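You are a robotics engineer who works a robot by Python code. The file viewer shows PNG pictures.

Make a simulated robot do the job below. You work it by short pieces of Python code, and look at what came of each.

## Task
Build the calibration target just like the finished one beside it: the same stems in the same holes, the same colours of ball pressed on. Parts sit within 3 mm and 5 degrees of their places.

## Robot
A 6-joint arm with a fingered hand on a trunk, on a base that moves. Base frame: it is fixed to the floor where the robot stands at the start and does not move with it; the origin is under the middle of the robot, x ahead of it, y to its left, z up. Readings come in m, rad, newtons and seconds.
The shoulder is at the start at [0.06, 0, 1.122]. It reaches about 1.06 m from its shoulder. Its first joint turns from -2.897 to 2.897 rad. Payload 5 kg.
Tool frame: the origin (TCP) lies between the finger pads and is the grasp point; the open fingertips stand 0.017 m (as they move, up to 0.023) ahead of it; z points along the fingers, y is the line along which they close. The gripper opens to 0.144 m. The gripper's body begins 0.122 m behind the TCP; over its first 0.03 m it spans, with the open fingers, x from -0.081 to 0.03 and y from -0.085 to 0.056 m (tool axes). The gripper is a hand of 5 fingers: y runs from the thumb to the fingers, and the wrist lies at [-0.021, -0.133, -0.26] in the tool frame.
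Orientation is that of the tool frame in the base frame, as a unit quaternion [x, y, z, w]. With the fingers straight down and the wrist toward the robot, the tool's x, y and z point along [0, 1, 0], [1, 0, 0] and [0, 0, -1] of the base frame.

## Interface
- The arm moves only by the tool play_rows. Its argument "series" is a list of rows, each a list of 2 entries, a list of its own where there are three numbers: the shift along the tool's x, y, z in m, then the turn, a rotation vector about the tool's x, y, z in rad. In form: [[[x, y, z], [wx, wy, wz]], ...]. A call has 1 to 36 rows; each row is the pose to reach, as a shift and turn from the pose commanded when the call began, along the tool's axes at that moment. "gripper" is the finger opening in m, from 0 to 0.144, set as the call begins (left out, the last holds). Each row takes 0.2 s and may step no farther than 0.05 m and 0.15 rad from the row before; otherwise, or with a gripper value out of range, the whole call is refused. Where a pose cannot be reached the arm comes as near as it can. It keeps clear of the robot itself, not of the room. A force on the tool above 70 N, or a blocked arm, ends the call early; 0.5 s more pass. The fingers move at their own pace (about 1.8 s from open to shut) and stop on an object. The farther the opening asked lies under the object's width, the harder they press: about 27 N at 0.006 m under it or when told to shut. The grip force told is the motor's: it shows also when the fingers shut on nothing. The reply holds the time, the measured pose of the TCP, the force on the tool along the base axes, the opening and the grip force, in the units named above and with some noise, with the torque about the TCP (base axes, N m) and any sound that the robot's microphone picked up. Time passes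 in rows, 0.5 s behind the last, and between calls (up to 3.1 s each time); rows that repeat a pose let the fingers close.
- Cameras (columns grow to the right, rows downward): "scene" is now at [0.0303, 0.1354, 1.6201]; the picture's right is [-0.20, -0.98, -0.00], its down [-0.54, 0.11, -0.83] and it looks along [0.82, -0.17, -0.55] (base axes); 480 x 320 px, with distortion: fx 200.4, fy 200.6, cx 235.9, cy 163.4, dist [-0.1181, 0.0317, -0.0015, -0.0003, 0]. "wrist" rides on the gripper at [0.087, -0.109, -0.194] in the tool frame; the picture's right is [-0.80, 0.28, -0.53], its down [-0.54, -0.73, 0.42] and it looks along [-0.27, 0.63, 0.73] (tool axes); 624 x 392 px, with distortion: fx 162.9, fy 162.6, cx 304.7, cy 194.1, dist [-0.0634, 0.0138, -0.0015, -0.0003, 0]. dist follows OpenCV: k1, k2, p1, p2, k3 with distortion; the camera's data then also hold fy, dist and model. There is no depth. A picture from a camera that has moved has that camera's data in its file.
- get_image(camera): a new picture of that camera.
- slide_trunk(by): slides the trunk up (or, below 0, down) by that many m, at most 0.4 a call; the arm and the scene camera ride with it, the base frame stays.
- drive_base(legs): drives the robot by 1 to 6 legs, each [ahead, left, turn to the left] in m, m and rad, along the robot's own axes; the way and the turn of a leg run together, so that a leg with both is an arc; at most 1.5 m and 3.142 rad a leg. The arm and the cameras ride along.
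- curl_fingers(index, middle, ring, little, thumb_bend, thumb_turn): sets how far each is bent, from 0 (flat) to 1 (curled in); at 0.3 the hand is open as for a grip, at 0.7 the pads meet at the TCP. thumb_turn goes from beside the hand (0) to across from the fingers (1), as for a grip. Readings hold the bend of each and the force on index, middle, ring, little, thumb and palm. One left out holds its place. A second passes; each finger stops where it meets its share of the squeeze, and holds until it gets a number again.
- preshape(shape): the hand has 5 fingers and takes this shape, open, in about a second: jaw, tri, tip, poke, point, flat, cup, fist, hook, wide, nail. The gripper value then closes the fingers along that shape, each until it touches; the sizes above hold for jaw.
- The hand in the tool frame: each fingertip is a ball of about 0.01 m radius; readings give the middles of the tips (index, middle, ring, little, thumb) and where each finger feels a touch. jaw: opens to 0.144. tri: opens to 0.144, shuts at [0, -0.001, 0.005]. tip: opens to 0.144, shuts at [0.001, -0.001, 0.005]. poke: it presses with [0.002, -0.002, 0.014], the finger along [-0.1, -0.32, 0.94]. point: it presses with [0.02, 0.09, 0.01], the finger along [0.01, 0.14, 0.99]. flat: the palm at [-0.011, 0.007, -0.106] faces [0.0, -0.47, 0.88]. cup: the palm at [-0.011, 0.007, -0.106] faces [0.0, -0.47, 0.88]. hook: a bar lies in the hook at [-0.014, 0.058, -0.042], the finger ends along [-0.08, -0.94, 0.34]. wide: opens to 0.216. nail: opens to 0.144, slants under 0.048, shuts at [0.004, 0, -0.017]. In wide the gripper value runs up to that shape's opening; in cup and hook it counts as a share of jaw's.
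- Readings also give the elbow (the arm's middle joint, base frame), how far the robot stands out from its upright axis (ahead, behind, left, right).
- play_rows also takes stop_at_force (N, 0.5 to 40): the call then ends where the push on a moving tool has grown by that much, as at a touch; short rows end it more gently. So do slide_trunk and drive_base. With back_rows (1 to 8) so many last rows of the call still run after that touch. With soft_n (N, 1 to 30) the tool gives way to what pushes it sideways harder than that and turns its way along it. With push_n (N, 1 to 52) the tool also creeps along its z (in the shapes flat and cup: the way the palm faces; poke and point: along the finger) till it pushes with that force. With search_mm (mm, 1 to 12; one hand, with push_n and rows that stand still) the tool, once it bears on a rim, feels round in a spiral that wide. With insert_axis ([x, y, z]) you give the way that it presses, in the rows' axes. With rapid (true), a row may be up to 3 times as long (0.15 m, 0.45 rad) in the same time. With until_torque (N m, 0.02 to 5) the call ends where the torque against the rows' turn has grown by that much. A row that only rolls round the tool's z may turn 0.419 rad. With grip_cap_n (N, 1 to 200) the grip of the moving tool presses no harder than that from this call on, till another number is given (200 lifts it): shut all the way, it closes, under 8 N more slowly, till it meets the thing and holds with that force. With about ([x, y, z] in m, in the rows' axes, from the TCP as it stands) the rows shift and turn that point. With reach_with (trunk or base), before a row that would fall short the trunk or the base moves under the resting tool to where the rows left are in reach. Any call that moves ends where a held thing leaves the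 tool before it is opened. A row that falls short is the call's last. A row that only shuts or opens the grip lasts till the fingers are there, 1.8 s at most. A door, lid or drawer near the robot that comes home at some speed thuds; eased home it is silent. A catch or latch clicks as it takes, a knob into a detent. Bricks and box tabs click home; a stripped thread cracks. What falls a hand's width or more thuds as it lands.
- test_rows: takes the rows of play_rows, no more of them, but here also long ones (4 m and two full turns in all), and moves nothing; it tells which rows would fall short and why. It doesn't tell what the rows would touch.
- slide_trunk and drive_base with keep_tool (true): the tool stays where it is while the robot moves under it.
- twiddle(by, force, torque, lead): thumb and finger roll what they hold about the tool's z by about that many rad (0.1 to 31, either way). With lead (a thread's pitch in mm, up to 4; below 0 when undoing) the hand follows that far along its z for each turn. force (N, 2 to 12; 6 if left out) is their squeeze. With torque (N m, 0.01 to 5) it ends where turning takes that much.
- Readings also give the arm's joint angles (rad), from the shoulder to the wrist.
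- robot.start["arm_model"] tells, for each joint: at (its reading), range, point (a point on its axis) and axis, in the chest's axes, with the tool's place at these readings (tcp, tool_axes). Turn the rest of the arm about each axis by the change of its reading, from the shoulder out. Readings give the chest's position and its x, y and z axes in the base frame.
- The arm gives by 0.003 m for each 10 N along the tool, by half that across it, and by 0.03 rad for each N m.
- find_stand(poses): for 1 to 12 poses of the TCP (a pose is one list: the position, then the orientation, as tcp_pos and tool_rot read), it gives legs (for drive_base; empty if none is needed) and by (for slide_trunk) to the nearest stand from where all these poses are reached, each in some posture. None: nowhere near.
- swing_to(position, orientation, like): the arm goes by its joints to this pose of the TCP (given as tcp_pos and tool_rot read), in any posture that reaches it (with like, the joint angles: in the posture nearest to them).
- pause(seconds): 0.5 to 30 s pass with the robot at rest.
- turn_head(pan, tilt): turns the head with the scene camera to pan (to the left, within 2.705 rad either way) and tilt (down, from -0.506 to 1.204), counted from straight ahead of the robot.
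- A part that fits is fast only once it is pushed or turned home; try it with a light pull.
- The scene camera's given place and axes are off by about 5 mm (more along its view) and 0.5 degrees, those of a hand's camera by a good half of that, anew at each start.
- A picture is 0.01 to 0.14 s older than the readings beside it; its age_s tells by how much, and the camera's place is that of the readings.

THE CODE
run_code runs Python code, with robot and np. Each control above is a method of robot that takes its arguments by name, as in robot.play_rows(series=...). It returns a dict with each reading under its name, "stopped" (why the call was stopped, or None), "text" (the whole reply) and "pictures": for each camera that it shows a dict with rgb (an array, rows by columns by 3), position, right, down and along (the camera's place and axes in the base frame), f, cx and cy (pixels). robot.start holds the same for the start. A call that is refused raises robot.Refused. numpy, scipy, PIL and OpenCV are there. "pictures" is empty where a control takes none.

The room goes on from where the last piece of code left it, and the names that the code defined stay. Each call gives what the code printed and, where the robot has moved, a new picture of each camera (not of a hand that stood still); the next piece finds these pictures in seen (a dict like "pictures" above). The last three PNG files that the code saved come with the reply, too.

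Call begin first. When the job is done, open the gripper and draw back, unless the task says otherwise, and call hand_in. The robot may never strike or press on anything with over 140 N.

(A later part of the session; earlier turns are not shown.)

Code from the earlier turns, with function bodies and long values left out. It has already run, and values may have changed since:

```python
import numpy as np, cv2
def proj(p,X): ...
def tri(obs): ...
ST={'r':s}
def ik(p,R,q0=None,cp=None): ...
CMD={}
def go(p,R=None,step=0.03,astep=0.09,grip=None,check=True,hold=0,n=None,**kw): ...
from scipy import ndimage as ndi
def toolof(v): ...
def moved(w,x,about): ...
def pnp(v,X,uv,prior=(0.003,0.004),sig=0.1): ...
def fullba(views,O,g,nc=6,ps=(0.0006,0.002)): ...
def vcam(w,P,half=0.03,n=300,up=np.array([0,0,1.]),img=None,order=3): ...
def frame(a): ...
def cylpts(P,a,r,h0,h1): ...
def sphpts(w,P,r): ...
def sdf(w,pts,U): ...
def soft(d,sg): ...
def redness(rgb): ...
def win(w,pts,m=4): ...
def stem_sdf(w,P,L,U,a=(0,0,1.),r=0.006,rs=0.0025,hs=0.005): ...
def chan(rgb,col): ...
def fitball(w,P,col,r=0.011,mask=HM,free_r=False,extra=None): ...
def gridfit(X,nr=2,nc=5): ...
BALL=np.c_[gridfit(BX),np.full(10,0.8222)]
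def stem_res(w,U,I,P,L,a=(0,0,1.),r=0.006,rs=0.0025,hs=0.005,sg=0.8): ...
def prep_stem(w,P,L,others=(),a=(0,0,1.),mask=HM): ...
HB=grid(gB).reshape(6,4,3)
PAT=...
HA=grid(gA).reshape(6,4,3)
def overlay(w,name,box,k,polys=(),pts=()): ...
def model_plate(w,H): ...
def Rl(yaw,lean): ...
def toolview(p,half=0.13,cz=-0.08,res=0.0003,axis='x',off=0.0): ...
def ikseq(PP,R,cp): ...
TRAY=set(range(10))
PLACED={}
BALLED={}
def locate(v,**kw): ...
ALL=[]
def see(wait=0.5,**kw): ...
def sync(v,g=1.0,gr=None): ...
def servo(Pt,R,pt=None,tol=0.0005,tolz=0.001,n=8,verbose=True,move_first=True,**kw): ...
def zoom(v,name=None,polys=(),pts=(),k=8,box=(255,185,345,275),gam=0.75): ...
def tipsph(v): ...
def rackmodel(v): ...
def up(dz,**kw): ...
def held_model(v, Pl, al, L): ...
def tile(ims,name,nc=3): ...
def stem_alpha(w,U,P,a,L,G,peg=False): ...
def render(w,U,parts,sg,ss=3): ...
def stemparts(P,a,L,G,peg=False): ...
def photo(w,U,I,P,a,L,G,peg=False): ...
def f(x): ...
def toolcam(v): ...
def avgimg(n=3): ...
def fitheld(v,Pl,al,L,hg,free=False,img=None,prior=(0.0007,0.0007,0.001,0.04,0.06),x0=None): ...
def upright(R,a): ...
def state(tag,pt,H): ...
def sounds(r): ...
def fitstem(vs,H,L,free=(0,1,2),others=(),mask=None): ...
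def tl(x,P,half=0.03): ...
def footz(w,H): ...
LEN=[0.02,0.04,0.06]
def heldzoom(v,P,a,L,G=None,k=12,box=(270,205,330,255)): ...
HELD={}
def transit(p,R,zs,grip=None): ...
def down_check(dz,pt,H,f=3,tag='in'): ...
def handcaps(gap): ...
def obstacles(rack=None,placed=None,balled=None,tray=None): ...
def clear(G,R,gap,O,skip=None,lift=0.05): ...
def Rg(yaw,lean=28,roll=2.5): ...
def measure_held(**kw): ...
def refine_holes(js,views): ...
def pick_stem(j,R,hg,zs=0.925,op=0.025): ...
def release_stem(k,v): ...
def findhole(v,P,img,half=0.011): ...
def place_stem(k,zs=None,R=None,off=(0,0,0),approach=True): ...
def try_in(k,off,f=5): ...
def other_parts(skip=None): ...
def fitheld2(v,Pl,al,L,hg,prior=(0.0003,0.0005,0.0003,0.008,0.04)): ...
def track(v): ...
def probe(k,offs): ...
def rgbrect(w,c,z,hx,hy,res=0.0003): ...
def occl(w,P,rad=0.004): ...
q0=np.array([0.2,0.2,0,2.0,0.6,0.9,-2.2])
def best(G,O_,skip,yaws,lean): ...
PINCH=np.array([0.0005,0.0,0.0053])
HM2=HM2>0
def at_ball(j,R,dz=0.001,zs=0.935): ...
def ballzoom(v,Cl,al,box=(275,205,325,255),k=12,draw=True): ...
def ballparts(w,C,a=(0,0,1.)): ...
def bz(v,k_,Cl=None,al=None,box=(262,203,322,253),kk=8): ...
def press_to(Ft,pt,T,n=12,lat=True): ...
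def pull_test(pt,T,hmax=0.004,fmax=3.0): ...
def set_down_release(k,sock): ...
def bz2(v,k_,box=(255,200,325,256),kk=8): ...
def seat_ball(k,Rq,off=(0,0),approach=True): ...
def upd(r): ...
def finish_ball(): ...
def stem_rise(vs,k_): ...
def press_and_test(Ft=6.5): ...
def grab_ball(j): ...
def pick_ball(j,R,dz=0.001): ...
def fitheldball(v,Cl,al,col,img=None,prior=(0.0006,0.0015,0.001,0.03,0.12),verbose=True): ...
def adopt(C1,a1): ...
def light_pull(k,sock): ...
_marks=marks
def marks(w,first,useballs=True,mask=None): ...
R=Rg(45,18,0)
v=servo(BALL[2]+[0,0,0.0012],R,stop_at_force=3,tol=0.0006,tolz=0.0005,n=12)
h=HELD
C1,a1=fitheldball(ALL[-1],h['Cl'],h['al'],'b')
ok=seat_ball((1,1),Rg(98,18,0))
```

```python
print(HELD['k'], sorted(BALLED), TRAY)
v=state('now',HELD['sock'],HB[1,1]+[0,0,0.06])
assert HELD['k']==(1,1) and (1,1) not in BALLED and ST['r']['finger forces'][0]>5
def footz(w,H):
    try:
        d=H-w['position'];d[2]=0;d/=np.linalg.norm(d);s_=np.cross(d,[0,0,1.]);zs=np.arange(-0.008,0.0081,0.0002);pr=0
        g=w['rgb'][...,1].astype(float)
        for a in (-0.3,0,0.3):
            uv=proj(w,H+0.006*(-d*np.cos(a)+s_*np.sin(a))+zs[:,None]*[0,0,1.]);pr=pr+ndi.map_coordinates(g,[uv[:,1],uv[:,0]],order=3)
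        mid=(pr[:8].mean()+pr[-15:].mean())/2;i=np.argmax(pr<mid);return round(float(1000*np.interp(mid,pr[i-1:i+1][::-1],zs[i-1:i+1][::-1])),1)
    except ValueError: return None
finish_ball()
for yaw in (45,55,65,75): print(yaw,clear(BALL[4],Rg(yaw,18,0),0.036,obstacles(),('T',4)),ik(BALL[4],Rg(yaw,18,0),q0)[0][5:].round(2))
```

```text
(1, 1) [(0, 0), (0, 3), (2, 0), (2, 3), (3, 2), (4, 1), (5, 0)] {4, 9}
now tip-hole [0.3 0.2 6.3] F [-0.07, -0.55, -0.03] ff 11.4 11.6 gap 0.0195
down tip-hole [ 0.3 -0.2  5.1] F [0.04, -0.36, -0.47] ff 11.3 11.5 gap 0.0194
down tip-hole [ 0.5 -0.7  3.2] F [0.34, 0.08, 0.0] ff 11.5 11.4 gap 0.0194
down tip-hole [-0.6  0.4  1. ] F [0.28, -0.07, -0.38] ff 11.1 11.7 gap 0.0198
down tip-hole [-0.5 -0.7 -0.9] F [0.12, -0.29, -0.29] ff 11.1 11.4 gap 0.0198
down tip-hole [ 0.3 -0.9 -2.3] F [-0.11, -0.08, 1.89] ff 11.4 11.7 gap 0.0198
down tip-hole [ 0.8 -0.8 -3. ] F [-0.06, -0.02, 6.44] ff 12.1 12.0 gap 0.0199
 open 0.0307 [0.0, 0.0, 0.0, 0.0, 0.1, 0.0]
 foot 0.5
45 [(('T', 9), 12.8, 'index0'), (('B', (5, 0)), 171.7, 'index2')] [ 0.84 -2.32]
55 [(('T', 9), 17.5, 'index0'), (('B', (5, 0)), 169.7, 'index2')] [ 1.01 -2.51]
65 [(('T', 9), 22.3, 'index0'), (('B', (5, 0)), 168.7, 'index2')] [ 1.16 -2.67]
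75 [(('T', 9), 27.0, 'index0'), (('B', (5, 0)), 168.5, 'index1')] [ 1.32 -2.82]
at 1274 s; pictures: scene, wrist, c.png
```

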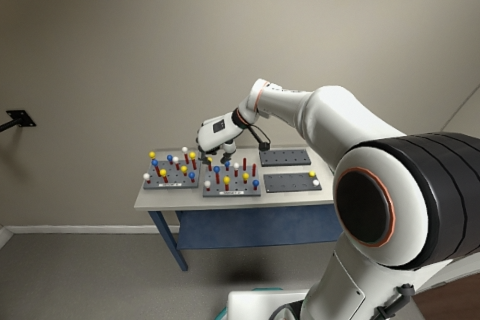

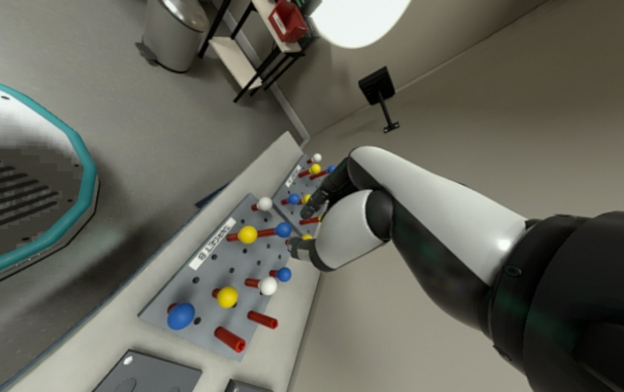

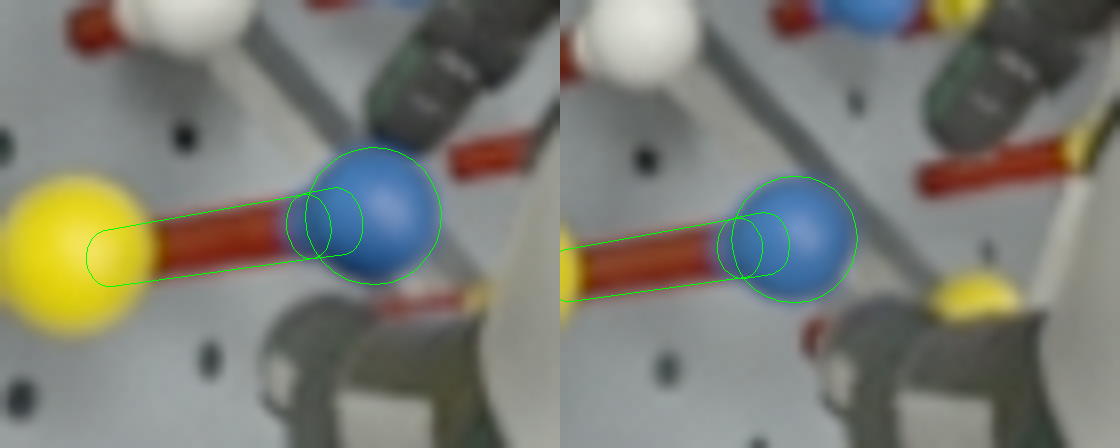

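```python
pick_ball(4,Rg(55,18,0),dz=0.0012)
```

```text
clearance [(('T', 9), 17.5, 'index0'), (('B', (5, 0)), 169.7, 'index2')]
 servo 0 [-2.  -1.7  2.8] [-3.  2.  6.] n 10 e 0.77 sd [0.46 0.3  0.52] corr [ 0.3 -0.1  0.9]
 servo 3 [ 0.3 -0.1 -0.5] [-3.  4. -2.] n 11 e 0.66 sd [0.42 0.25 0.47] corr [-0.1 -0.7  1.2]
 servo 0 [ 0.3  1.8 -0.1] [-2.  3. -3.] n 10 e 0.71 sd [0.43 0.37 0.46] corr [0.4 0.5 0.4]
 servo 3 [ 0.6 -0.2  0. ] [ 3. -2.  5.] n 10 e 0.56 sd [0.38 0.27 0.42] corr [0.2 0.2 2. ]
 servo 0 [ 0.5  0.4 -1. ] [ 3. -3.  5.] n 9 e 0.52 sd [0.41 0.29 0.42] corr [0.8 0.4 0.1]
 servo 9 [ 0.3 -0.8 -0.2] [ 4.  0. -2.] n 10 e 0.86 sd [0.39 0.28 0.42] corr [-1.2 -1.8  0.7]
 at ball [ 0.3 -0.8  1. ] [-0.26, -0.16, 0.02] [0.0, 0.0, 0.0, 0.0, 0.0, 0.1] 0.0332
 grip 0.0176 [11.7, 0.1, 0.0, 0.0, 11.6, 0.1] [[0.0005, 0.0112, 0.0065], None, None, None, [0.0001, -0.0138, 0.0057]] [-0.2, -0.06, 0.23]
 held 0.0173 [11.5, 0.1, 0.0, 0.1, 11.4, 0.1]
at 1308 s; pictures: scene, wrist, a.png
```

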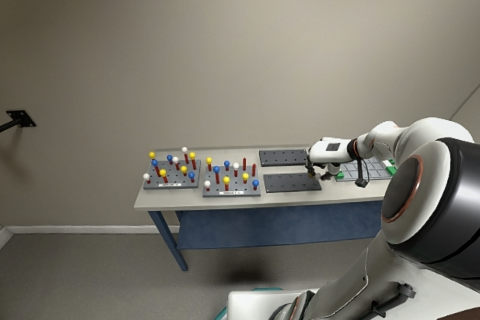

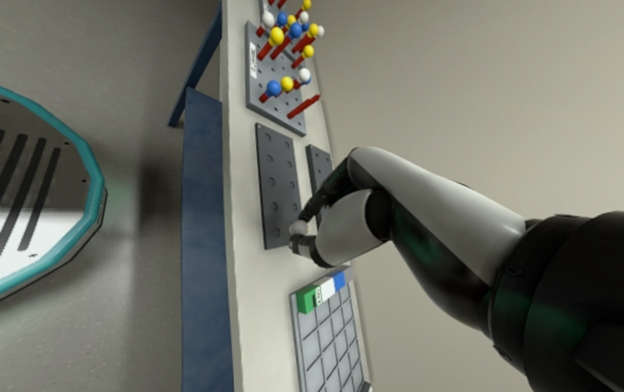

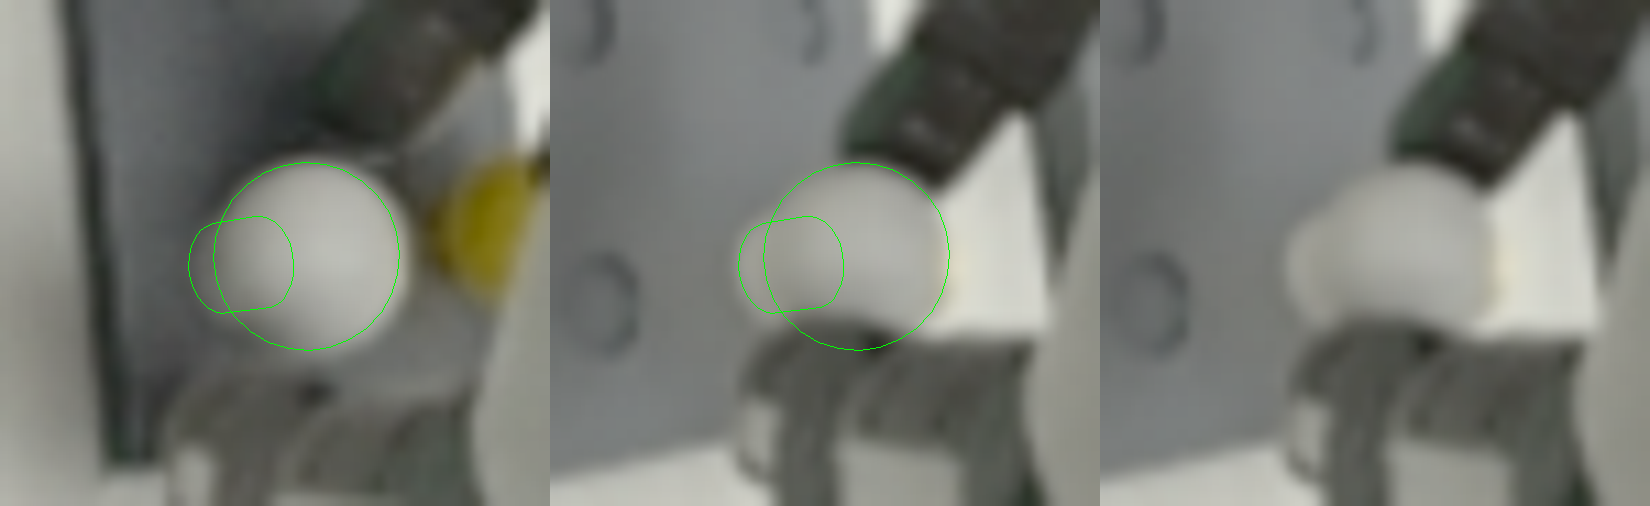

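```python
ok=seat_ball((4,3),Rg(85,18,0));print(ok)
if ok: press_and_test()
```

```text
clearance [(('B', (5, 2)), 22.3, 'thumb0'), (('B', (3, 2)), 22.4, 'index0')]
 servo 0 [ 1.5 -0.4  0.7] [-5.  3. -3.] n 18 e 0.89 sd [0.15 0.1  0.1 ] corr [-0.4  1.4  0.1]
 servo 1 [ 0.3  0.9 -0.6] [3. 4. 5.] n 20 e 1.16 sd [0.14 0.08 0.09] corr [-0.4  0.5 -0.4]
 servo 0 [-0.3 -0.4 -1.5] [ 2. -4. -4.] n 17 e 1.03 sd [0.13 0.12 0.13] corr [-0.8  0.6 -1.9]
 servo 1 [-0.1  0.   0.1] [1. 6. 5.] n 17 e 1.04 sd [0.14 0.13 0.14] corr [ 0.8 -0.1 -0.1]
ball tip-hole [-0.4 -0.5  6.3] F [0.03, -0.31, -0.25] ff 11.4 11.3 gap 0.0172
ball tip-hole [-0.4  0.2  5. ] F [-0.08, 0.34, -0.1] ff 11.6 11.3 gap 0.0172
ball tip-hole [-0.4 -0.2  3.9] F [-0.08, -0.28, 0.18] ff 11.5 11.4 gap 0.0172
ball tip-hole [-0.7 -0.6  2.5] F [0.27, 0.42, 0.08] ff 11.5 11.3 gap 0.0172
ball tip-hole [-0.8  0.2  0.4] F [0.26, 0.22, 0.56] ff 11.5 11.7 gap 0.0172
ball tip-hole [-1.   0.5  0.2] F [-0.03, -0.53, 1.8] ff 11.8 12.0 gap 0.0173
  >> 1324.5 heard: snap
['heard: snap']
ball tip-hole [-1.1 -0.2 -0.4] F [-0.42, -0.49, 5.51] ff 12.1 12.9 gap 0.0172
True
press tip-hole [-0.5  0.3 -0.6] F [-0.43, -0.16, 6.23] ff 12.2 13.1 gap 0.0172
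press tip-hole [ 0.2  0.6 -1.5] F [-0.34, -0.77, 7.39] ff 12.5 13.6 gap 0.0206
pull tip-hole [-0.2  0.4 -0.5] F [-0.16, -0.97, 0.76] ff 11.9 12.7 gap 0.0206
pull tip-hole [-1.3  0.5  0.6] F [-0.07, -0.82, -0.51] ff 11.9 12.6 gap 0.0206
pull tip-hole [-1.4 -0.1  1.7] F [-0.3, -0.52, -0.34] ff 11.9 12.4 gap 0.0206
pull tip-hole [0.1 0.5 3.1] F [0.03, -0.68, -0.46] ff 11.9 12.6 gap 0.0206
pull tip-hole [ 0.  -0.2  4.3] F [0.08, -0.25, -0.52] ff 12.0 12.5 gap 0.0206
pull tip-hole [ 0.  -0.8  6.5] F [0.02, -0.11, -0.15] ff 11.9 12.2 gap 0.0206
 stem rise (mm, rms, rms if not risen) before/after [(0, np.float64(4.8), np.float64(4.8)), (5, np.float64(5.1), np.float64(9.6))]
at 1334 s; pictures: scene, wrist, b.png
```

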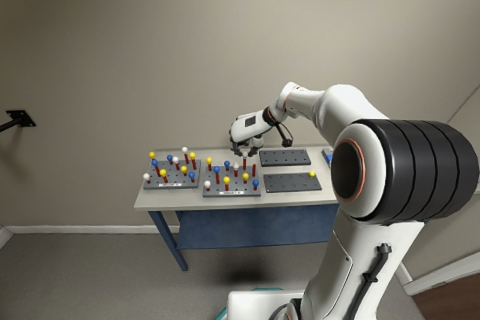

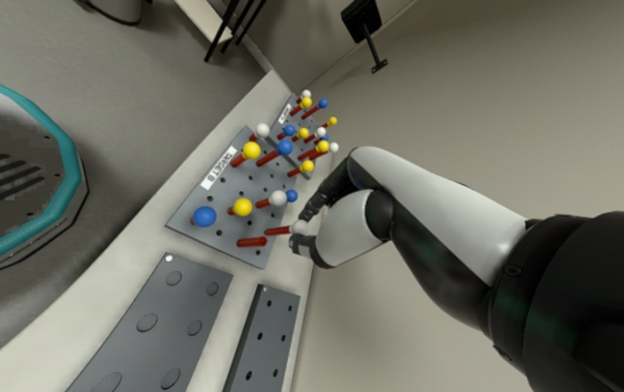

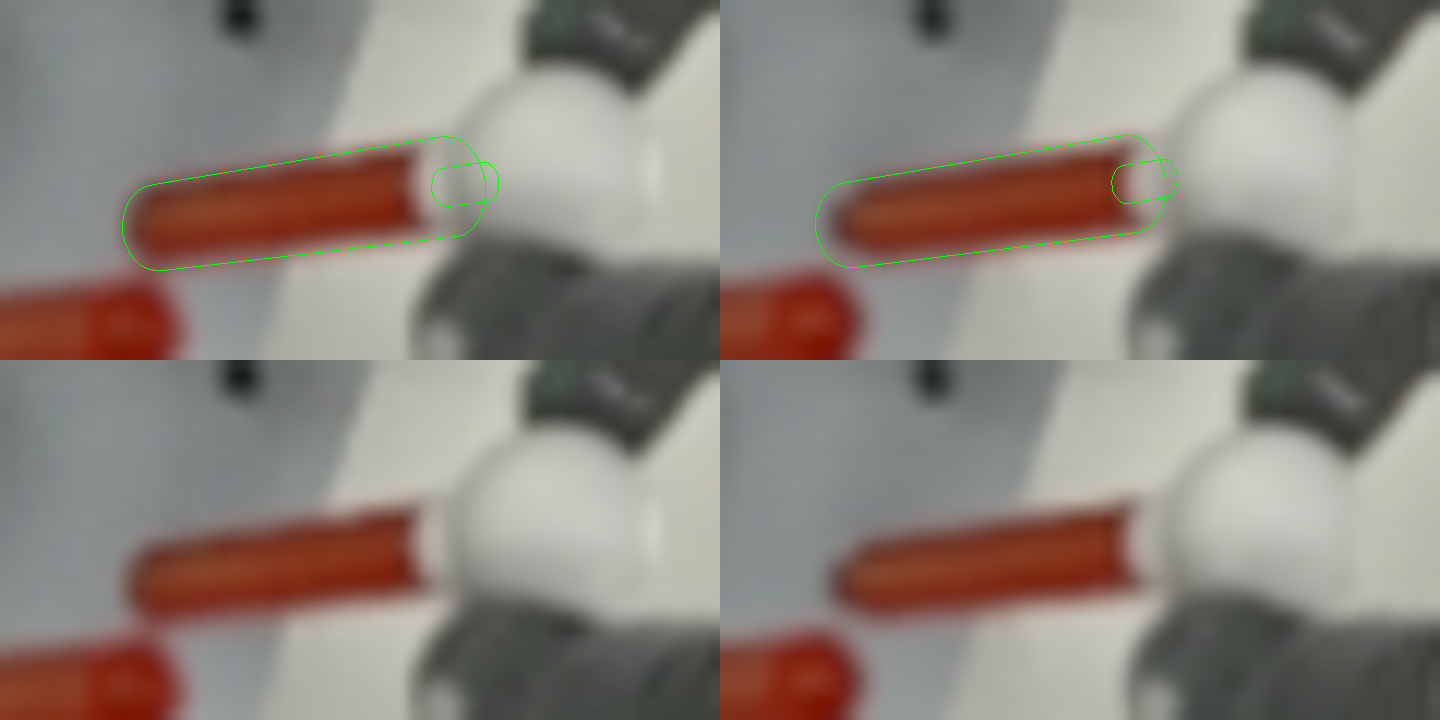

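```python
finish_ball()
print(PLACED, BALLED, TRAY)
```

```text
down tip-hole [-0.2 -0.1  4.8] F [-0.39, -0.63, -0.21] ff 11.7 12.3 gap 0.02
down tip-hole [-0.4 -1.1  2.4] F [-0.29, -0.12, -0.4] ff 11.5 11.8 gap 0.0195
down tip-hole [-0.4 -0.6  0.1] F [0.08, -0.3, -0.78] ff 11.6 11.8 gap 0.0195
down tip-hole [-0.7 -0.8 -0.5] F [0.47, 0.01, 1.9] ff 11.9 12.2 gap 0.0195
down tip-hole [-0.8 -0.4 -0.8] F [0.11, -0.48, 4.1] ff 11.9 12.4 gap 0.0195
 open 0.032 [0.1, 0.0, 0.0, 0.0, 0.0, 0.1]
 foot 0.7
{(2, 3): 0.02, (4, 1): 0.02, (5, 0): 0.02, (0, 3): 0.04, (0, 0): 0.02, (3, 2): 0.04, (4, 3): 0.06, (2, 0): 0.04, (5, 2): 0.06, (1, 1): 0.06} {(5, 0): 'b', (2, 3): 'b', (4, 1): 'y', (0, 0): 'w', (0, 3): 'y', (3, 2): 'w', (2, 0): 'y', (1, 1): 'b', (4, 3): 'w'} {9}
at 1345 s; pictures: scene, wrist, c.png
```

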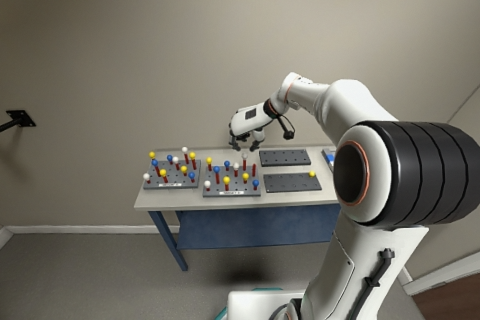

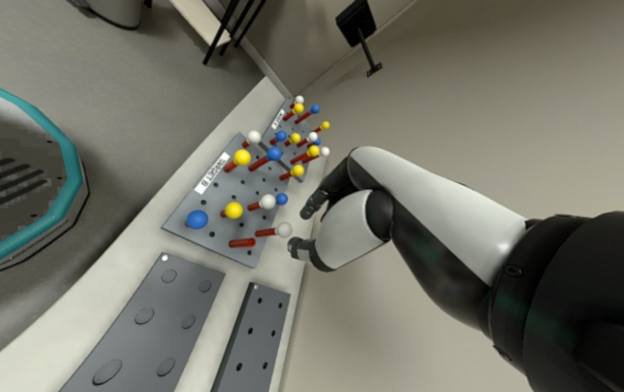

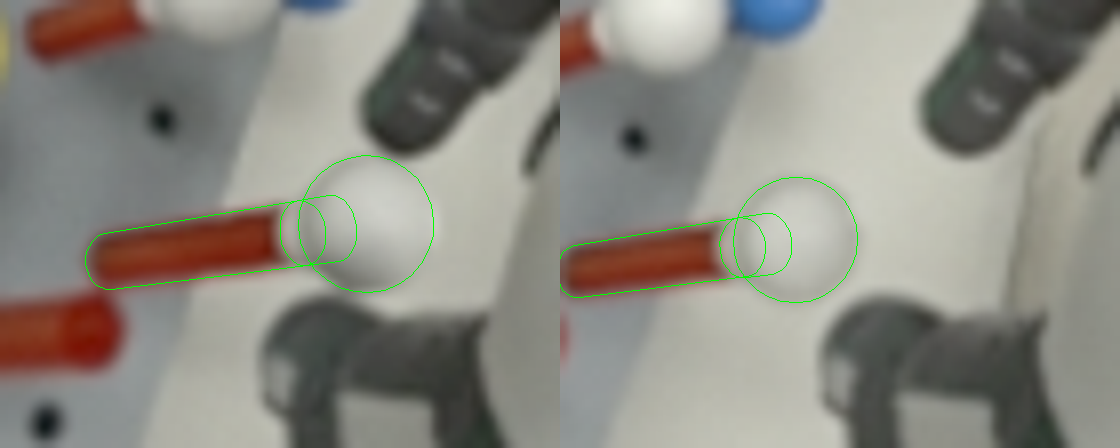

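```python
pick_ball(9,Rg(45,18,0),dz=0.0012)
```

```text
clearance [('wall', 143.1, 'little1'), (('B', (5, 2)), 169.3, 'index2')]
 servo 0 [ 0.   0.2 -0.7] [2. 2. 3.] n 13 e 0.66 sd [0.26 0.12 0.25] corr [-0.7 -0.3  0.2]
 servo 0 [ 2.1 -0.3 -0.3] [1. 3. 4.] n 11 e 0.44 sd [0.27 0.12 0.25] corr [0.3 0.3 0.6]
 servo 2 [-0.1  0.3 -0. ] [0. 4. 3.] n 12 e 0.58 sd [0.25 0.11 0.26] corr [-0.  -0.5  0.3]
 servo 0 [-0.1 -0.1  0.5] [ 1. -4.  3.] n 11 e 0.47 sd [0.25 0.12 0.25] corr [-0.2 -0.5  0.3]
 at ball [-0.1 -0.1  1.7] [-0.17, -0.16, -0.03] [0.0, 0.0, 0.1, 0.0, 0.0, 0.0] 0.0345
 grip 0.021 [9.9, 0.1, 0.0, 0.0, 9.8, 0.0] [[0.002, 0.01, 0.0046], None, None, None, [0.0001, -0.0145, 0.0064]] [-0.1, -0.14, 0.23]
 held 0.021 [10.0, 0.0, 0.0, 0.0, 9.6, 0.1]
at 1366 s; pictures: scene, wrist, a.png
```

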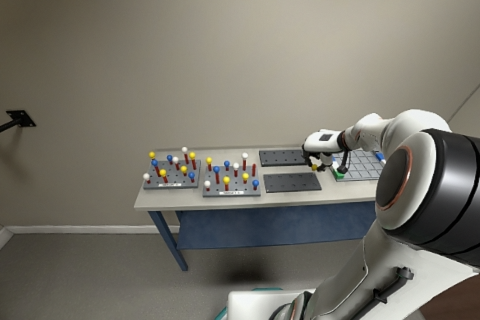

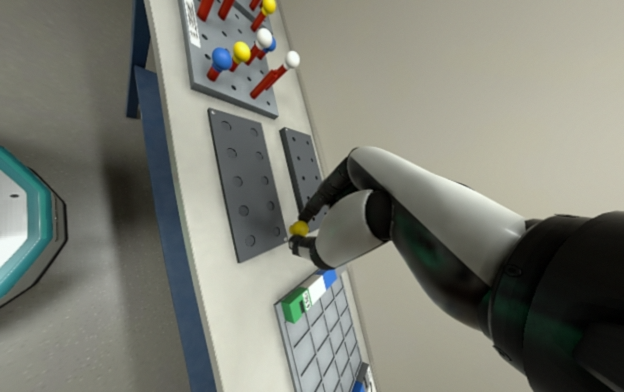

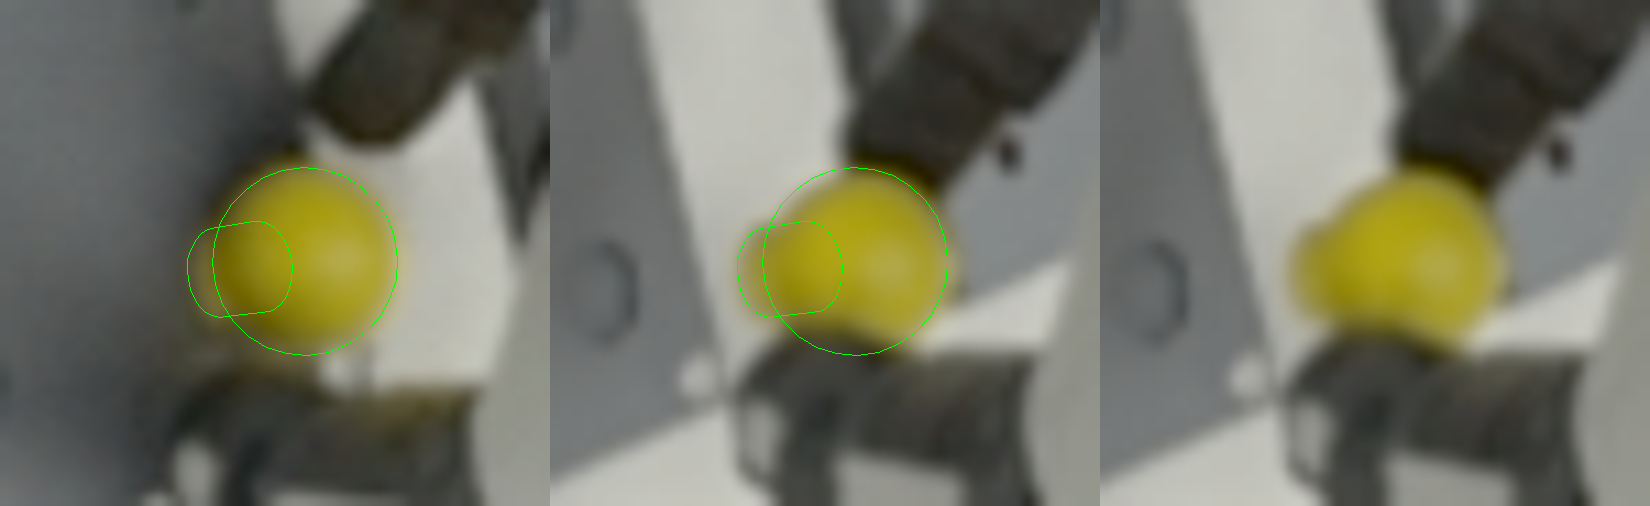

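```python
C1,a1=fitheldball(ALL[-1],HELD['Cl'],HELD['al'],'y')
print((C1-HELD['Cl'])*1000, np.degrees(np.arccos(np.clip(a1@HELD['al'],-1,1))))
```

```text
ball: shift [ 0.32 -1.04  1.16] tilt [ 3.3 -0.9] rms 0.39 sd [0.55 0.51 0.65] [2.  1.8]
[-0.6658 -1.0341 -1.0076] 3.453096252364234
at 1366 s; pictures: none, as the robot has not moved
```

```python
adopt(C1,a1)
ok=seat_ball((5,2),Rg(102,18,0))
print(ok)
tile(HELD['pics'],'b.png',2)
```

```text
clearance [(('B', (4, 3)), 19.8, 'index0'), (('B', (3, 2)), 26.8, 'index0')]
 servo 0 [ 2.4 -1.1  0.2] [-1. -3. -6.] n 13 e 0.5 sd [0.18 0.16 0.14] corr [-0.   0.3 -0.7]
 servo 1 [0.3 0.2 0.4] [-0. -2.  4.] n 14 e 0.66 sd [0.19 0.17 0.15] corr [-0.  -0.7  0.9]
 servo 0 [0.8 0.2 0.4] [ 0. -2.  4.] n 14 e 0.71 sd [0.16 0.16 0.14] corr [0.3 0.3 0. ]
 servo 1 [-0.4 -0.  -0.1] [-0. -1. -5.] n 14 e 0.98 sd [0.17 0.16 0.16] corr [-0.2 -0.2  0.7]
ball tip-hole [-0.5 -0.7  7.1] F [0.11, -0.23, -0.24] ff 10.3 10.0 gap 0.021
ball tip-hole [-0.7 -0.2  4.8] F [0.3, -0.09, -0.17] ff 10.0 9.5 gap 0.0182
ball tip-hole [-0.8 -0.8  2.9] F [-0.3, 0.31, 0.17] ff 10.1 9.5 gap 0.0182
ball tip-hole [-1.6 -0.2  1.6] F [0.1, -0.01, 0.29] ff 10.1 9.8 gap 0.0182
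  >> 1381.3 heard: snap
['heard: snap']
ball tip-hole [-2.  -0.8  0.8] F [0.45, -1.04, 1.95] ff 10.5 11.8 gap 0.0205
ball tip-hole [-1.2 -0.4  0.4] F [0.5, -0.72, 6.03] ff 9.6 11.2 gap 0.0191
True
at 1383 s; pictures: scene, wrist, b.png
```

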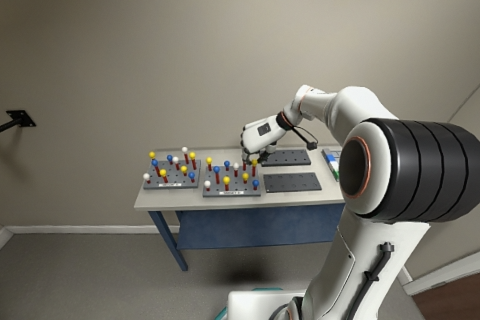

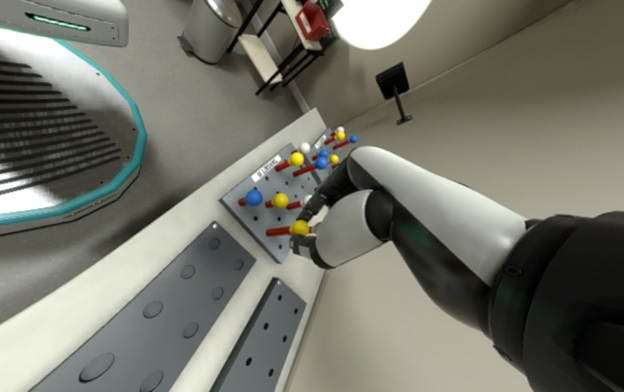

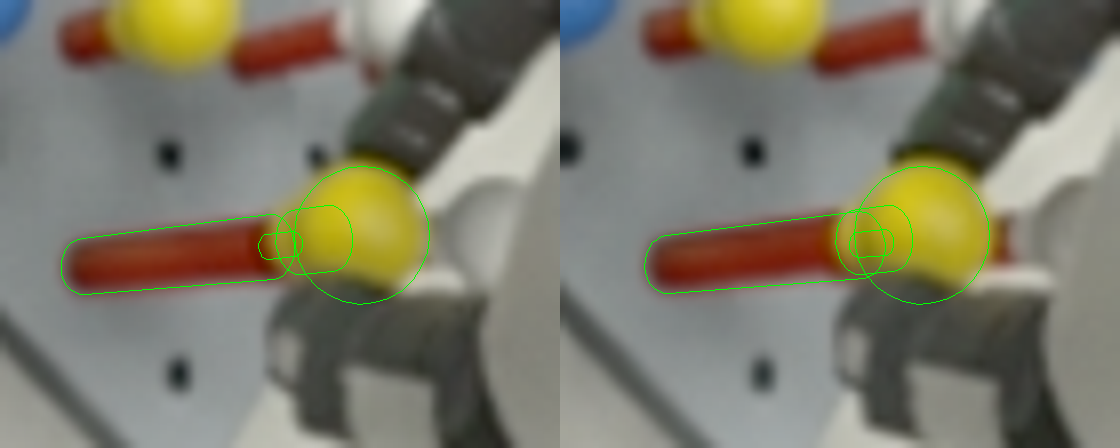

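```python
press_and_test()
```

```text
press tip-hole [-1.4 -0.1  0.1] F [0.52, -0.4, 8.18] ff 9.9 11.8 gap 0.0193
pull tip-hole [-1.1 -1.1  1.4] F [0.33, -0.31, 1.44] ff 9.9 10.6 gap 0.0193
pull tip-hole [-0.1 -1.7  2.4] F [0.0, -0.25, -0.1] ff 9.9 9.8 gap 0.0191
pull tip-hole [-0.9 -1.   3.9] F [0.51, -0.56, -0.26] ff 9.8 10.1 gap 0.0191
pull tip-hole [-0.9 -0.7  5. ] F [0.31, -0.24, -0.29] ff 10.4 10.5 gap 0.02
 stem rise (mm, rms, rms if not risen) before/after [(0, np.float64(4.5), np.float64(4.5)), (4, np.float64(4.1), np.float64(8.4))]
at 1389 s; pictures: scene, wrist, b.png
```

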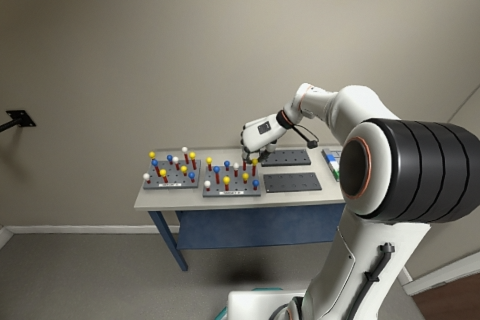

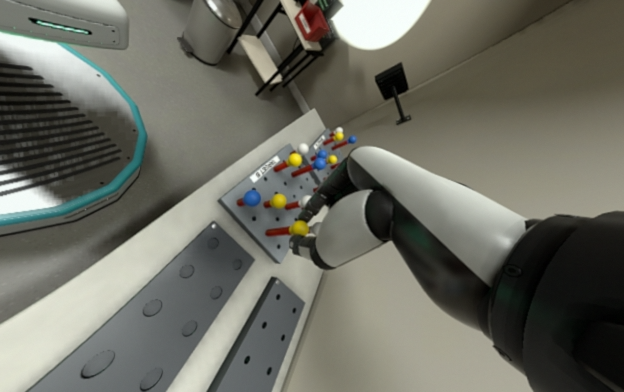

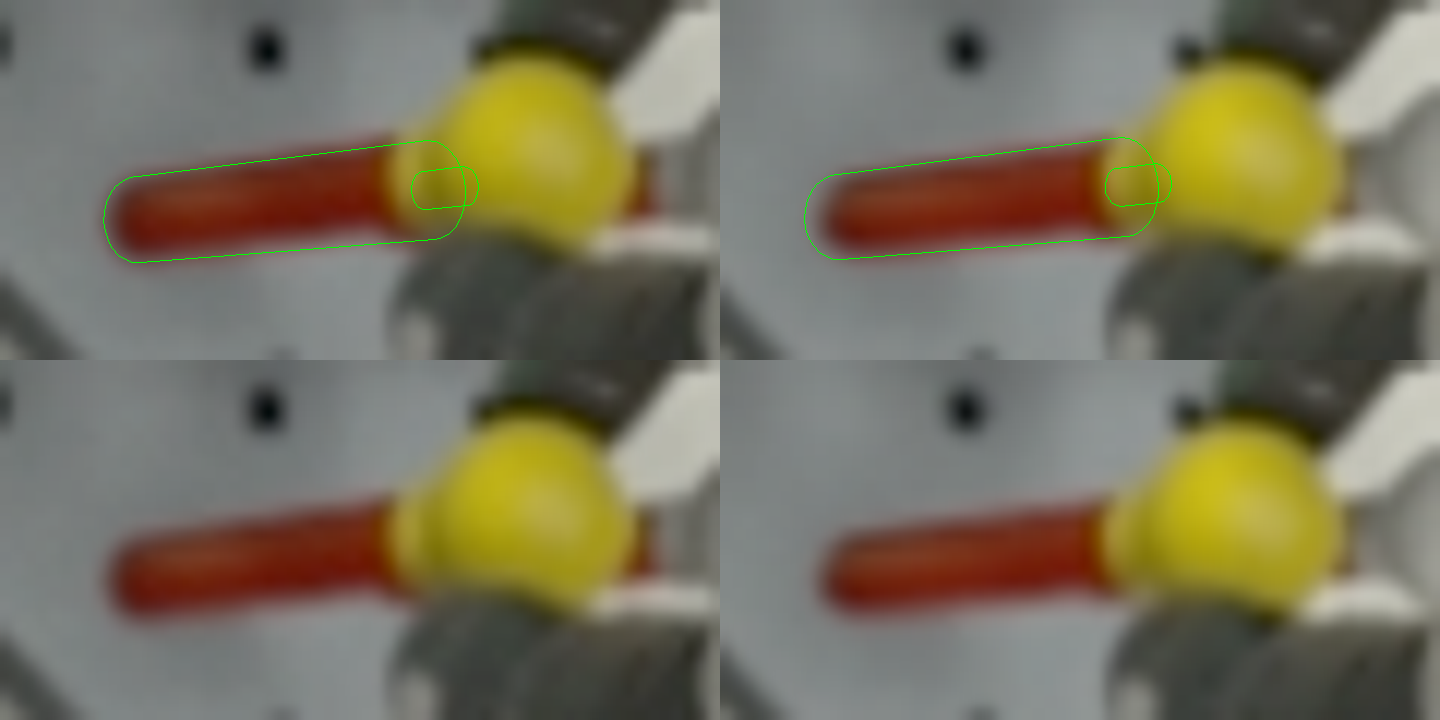

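```python
finish_ball()
print(BALLED, TRAY)
```

```text
down tip-hole [-1.2 -1.3  3.8] F [0.05, 0.04, -0.19] ff 10.5 10.5 gap 0.0199
down tip-hole [-0.8 -0.   2.9] F [0.29, -0.6, -0.02] ff 10.1 10.7 gap 0.02
down tip-hole [-1.  -0.4  0.9] F [0.46, -0.34, 2.44] ff 10.3 11.3 gap 0.02
down tip-hole [-1.3 -1.1  0.6] F [0.45, -0.48, 3.75] ff 10.9 11.8 gap 0.0202
 open 0.0324 [0.1, 0.0, 0.0, 0.1, 0.0, 0.0]
 foot 0.0
{(5, 0): 'b', (2, 3): 'b', (4, 1): 'y', (0, 0): 'w', (0, 3): 'y', (3, 2): 'w', (2, 0): 'y', (1, 1): 'b', (4, 3): 'w', (5, 2): 'y'} set()
at 1399 s; pictures: scene, wrist, c.png
```

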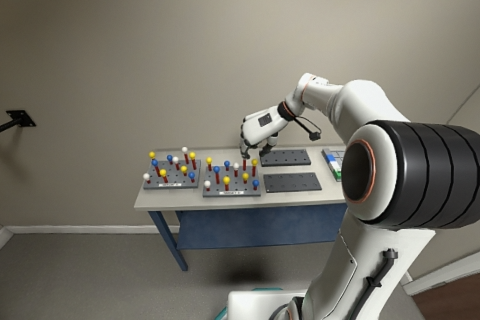

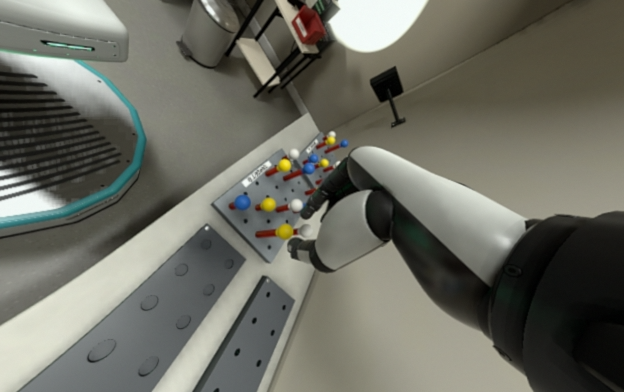

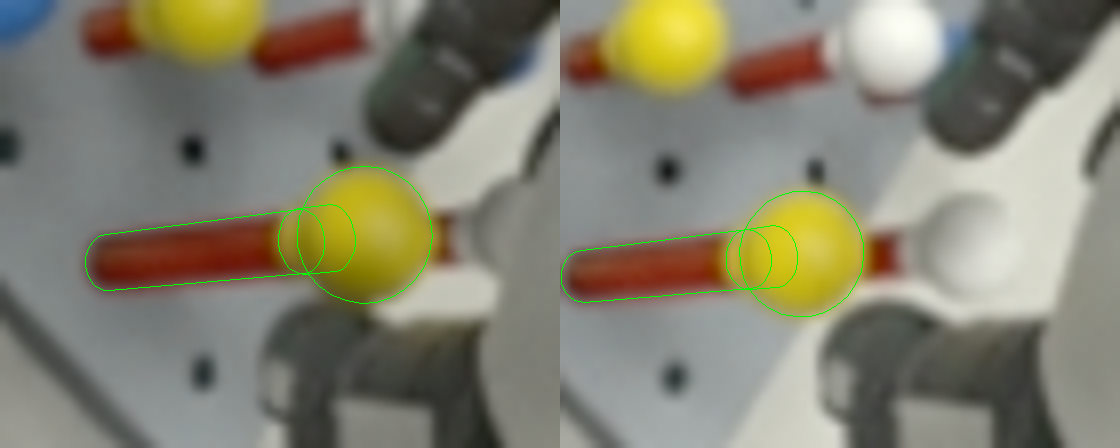

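```python
up(0.05)
print(CMD['p'], HB[0,0],HB[5,3],HA[0,0],HA[5,3])
```

```text
[ 0.7175 -0.0883  0.9849] [0.6462 0.0901 0.8182] [ 0.7551 -0.089   0.8182] [0.686  0.3346 0.8183] [0.7992 0.1586 0.8183]
at 1400 s; pictures: scene, wrist
```

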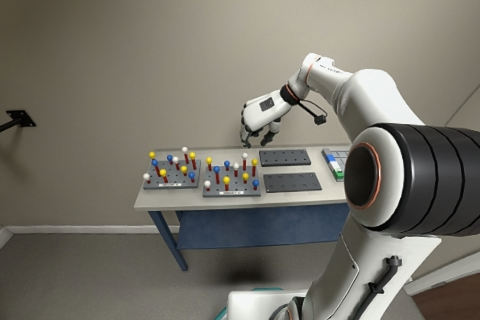

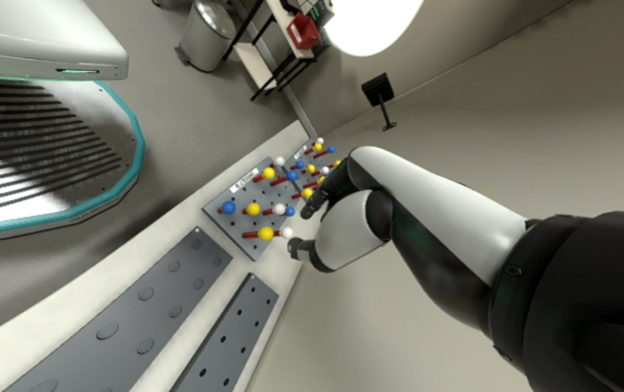

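```python
FV=[]
plan=[([0.73,0.0,0.965],Rg(75,18,0)),([0.74,0.07,0.965],Rg(45,18,0)),([0.76,0.0,0.965],Rg(20,18,0))]
for p,R in plan:
    print(clear(np.array(p),R,0.036,obstacles(),lift=0.0))
for p,R in plan:
    go(p,R); v=see(); FV.append(v); print(v['n'],v['e'],v['w']['position'])
def ov(v,H,name=None,k=6):
    w=v['w'];P=[];allp=[]
    for kk,(l,c) in PAT.items():
        L=LEN[l];C=H[kk]+[0,0,L+0.016];P+=[cylpts(H[kk],(0,0,1),0.006,0,L),sphpts(w,C,0.011)]
    uv=proj(w,np.vstack(P+[H.reshape(-1,3)]));lo=np.maximum(uv.min(0)-8,0);hi=np.minimum(uv.max(0)+8,[624,392])
    return overlay(w,name,(*lo,*hi),k,P)
for i,v in enumerate(FV): ov(v,HB,f'f{i}.png')
```

```text
[(('B', (4, 3)), 60.3, 'thumb0'), (('B', (3, 2)), 70.4, 'thumb0')]
[(('B', (1, 1)), 58.7, 'thumb0'), (('B', (0, 3)), 68.5, 'index0')]
[(('B', (4, 3)), 64.4, 'thumb0'), (('B', (3, 2)), 70.9, 'thumb0')]
22 0.8804762872829386 [ 0.5642 -0.0646  1.1205]
22 0.8265471904717714 [0.562  0.0953 1.1208]
20 2.0833879146026746 [0.6084 0.0969 1.1199]
at 1406 s; pictures: scene, wrist, f0.png, f1.png, f2.png
```

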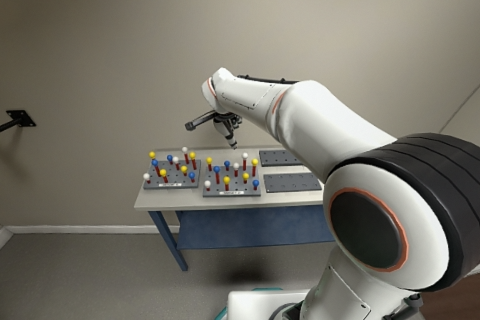

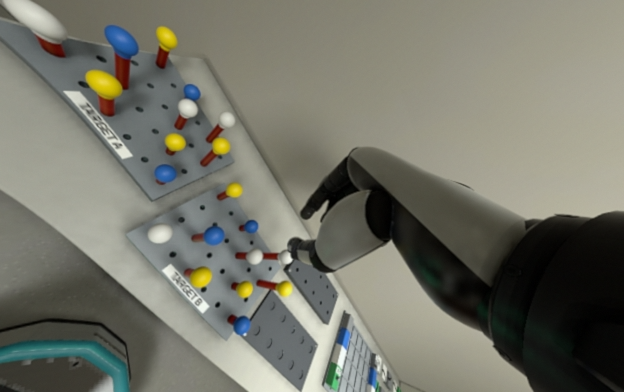

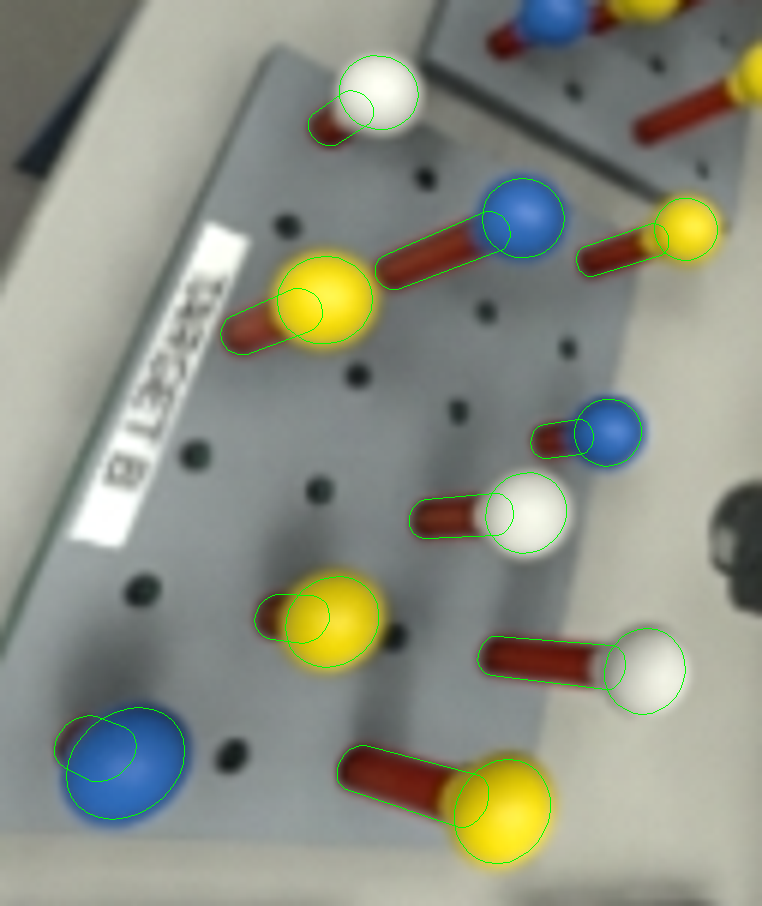

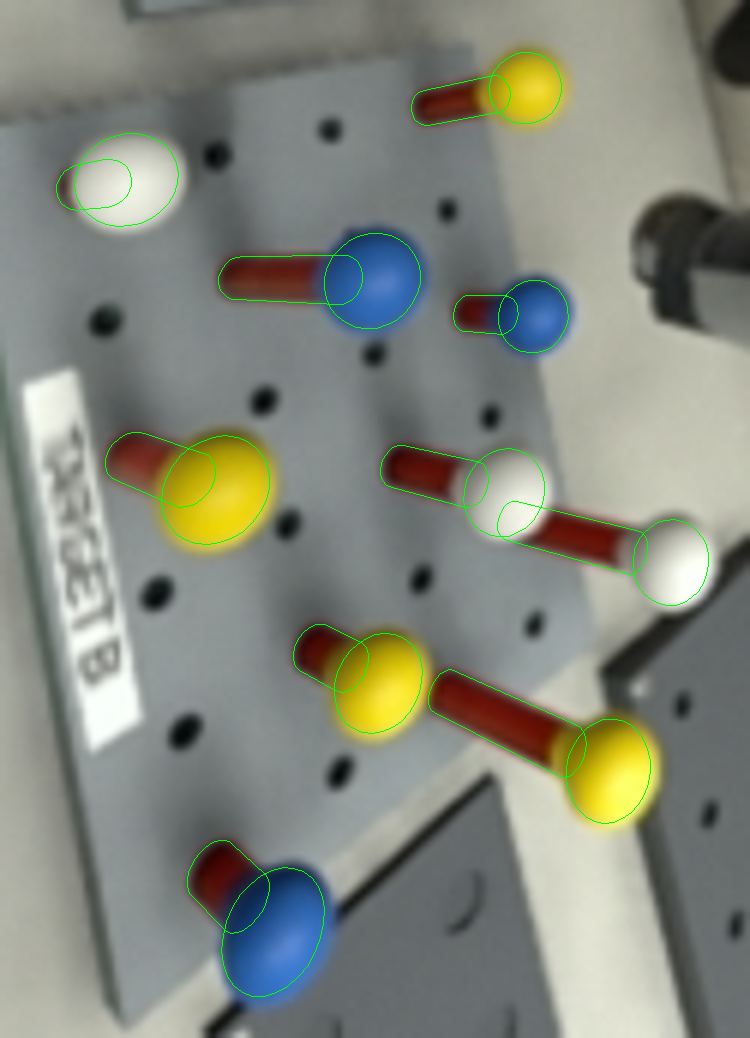

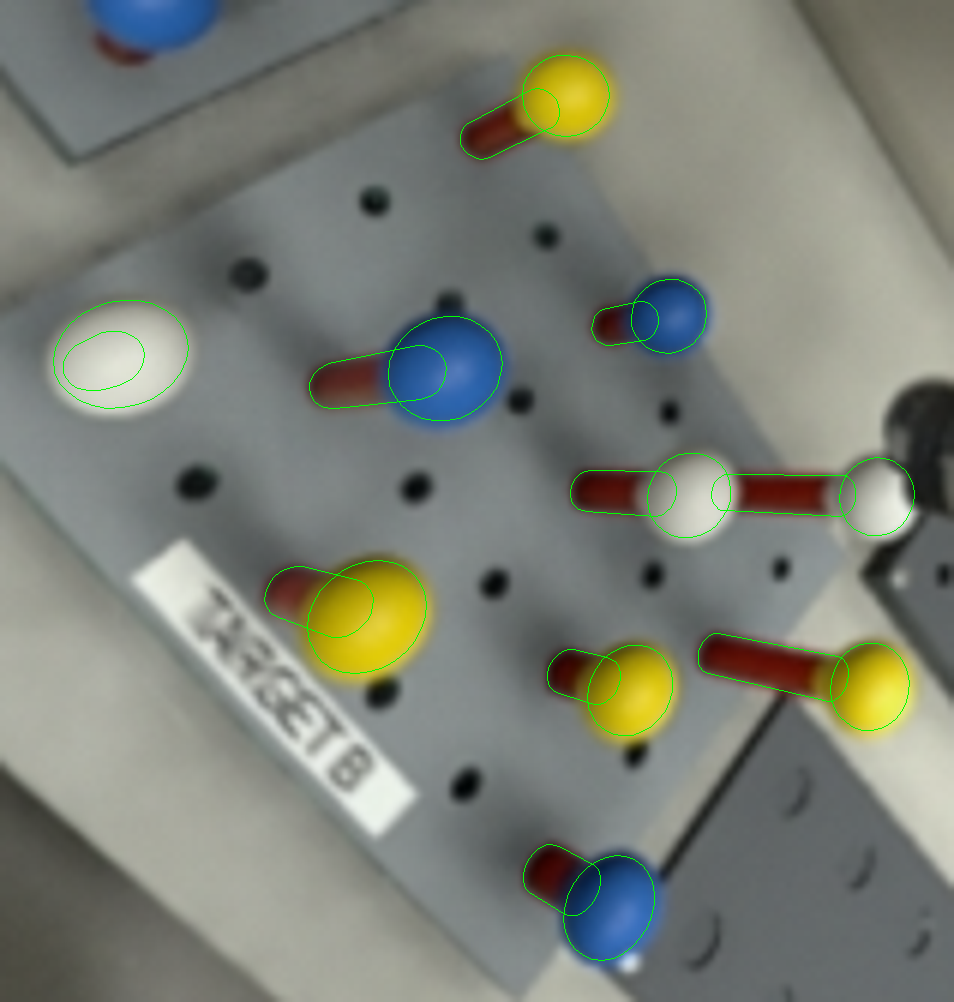

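```python
plan=[([0.76,0.24,0.965],Rg(45,18,0)),([0.76,0.23,0.965],Rg(75,18,0)),([0.74,0.12,0.965],Rg(95,18,0)),([0.72,0.04,0.965],Rg(95,18,0))]
for p,R in plan:
    print(clear(np.array(p),R,0.036,obstacles(),lift=0.0))
for p,R in plan:
    try:
        go(p,R); v=see(); FV.append(v); print(v['n'],v['e'],v['w']['position'])
    except RuntimeError as e: print('skip',e)
ov(FV[3],HA,'f0.png');ov(FV[4],HA,'f1.png')
def measure(H):
    out={}
    for kk,(l,c) in PAT.items():
        L=LEN[l];C=H[kk]+[0,0,L+0.016];obs=[]
        for v in FV:
            w=v['w'];uv=proj(w,C)[0]
            if not(20<uv[0]<604 and 20<uv[1]<372) or np.linalg.norm(C-w['position'])>0.42: continue
            # skip views where another ball overlaps
            oth=[HH[k2]+[0,0,LEN[l2]+0.016] for HH in (HA,HB) for k2,(l2,_) in PAT.items()]
            d=[np.linalg.norm(proj(w,o)[0]-uv) for o in oth if np.linalg.norm(o-C)>0.001]
            if min(d)<17: continue
            r=fitball(w,C,c,r=0.0115)
            if r is not None and r[2]<0.3: obs.append((w,r[0]))
        if len(obs)>=2:
            X,res=tri(obs);out[kk]=(X-C,len(obs),max(res))
    return out
mB=measure(HB);mA=measure(HA)
for kk in PAT:
    f=lambda m:(np.round(m[kk][0]*1000,1),m[kk][1],round(m[kk][2],2)) if kk in m else None
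    print(kk,PAT[kk],'B',f(mB),'A',f(mA))
```

```text
[(('A', (3, 2)), 72.7, 'thumb0'), (('A', (4, 3)), 73.8, 'thumb0')]
[(('A', (5, 2)), 62.7, 'thumb0'), (('A', (4, 3)), 63.2, 'thumb0')]
[(('A', (5, 2)), 53.2, 'index0'), (('B', (0, 3)), 70.4, 'thumb0')]
[(('B', (1, 1)), 58.0, 'index0'), (('B', (3, 2)), 73.9, 'thumb0')]
13 0.7308292789554471 [0.5825 0.267  1.1172]
12 0.6671871942929286 [0.5944 0.1644 1.1181]
17 1.6607234165510576 [0.6072 0.0015 1.1172]
17 1.5753388545020286 [ 0.5874 -0.0797  1.1177]
(0, 0) (0, 'w') B (array([-0.2, -0.8,  0.7]), 7, 0.58) A (array([-0.7, -0.8,  1.3]), 3, 0.16)
(0, 3) (1, 'y') B (array([ 0.3, -0.2,  0.1]), 7, 0.14) A (array([ 0.1,  0.1, -0.3]), 4, 0.28)
(1, 1) (2, 'b') B (array([-0.5, -0.2,  0.6]), 5, 0.26) A (array([ 0.3,  0.2, -0.6]), 5, 0.55)
(2, 0) (1, 'y') B (array([-0.4, -0. ,  0.8]), 5, 0.22) A (array([ 0.2,  0.1, -0.1]), 4, 0.21)
(2, 3) (0, 'b') B (array([-0.5,  0.1,  0.4]), 6, 0.12) A None
(3, 2) (1, 'w') B (array([-0.3, -0.4,  1.1]), 5, 0.45) A None
(4, 1) (0, 'y') B (array([-0.6,  0.3,  1.2]), 5, 0.21) A (array([ 0.4, -0.2, -0.2]), 5, 0.14)
(4, 3) (2, 'w') B (array([-0.2, -0.6, -0.2]), 2, 0.1) A (array([ 1.3, -0.6, -0.4]), 2, 0.01)
(5, 0) (0, 'b') B (array([ 0.1, -0.5,  1.5]), 4, 0.16) A (array([ 0.1, -0.4,  0.5]), 5, 0.19)
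(5, 2) (2, 'y') B (array([-0.6,  0.1,  1.2]), 4, 0.3) A (array([ 0.3, -0.1, -0.1]), 5, 0.12)
at 1415 s; pictures: scene, wrist, f0.png, f1.png
```

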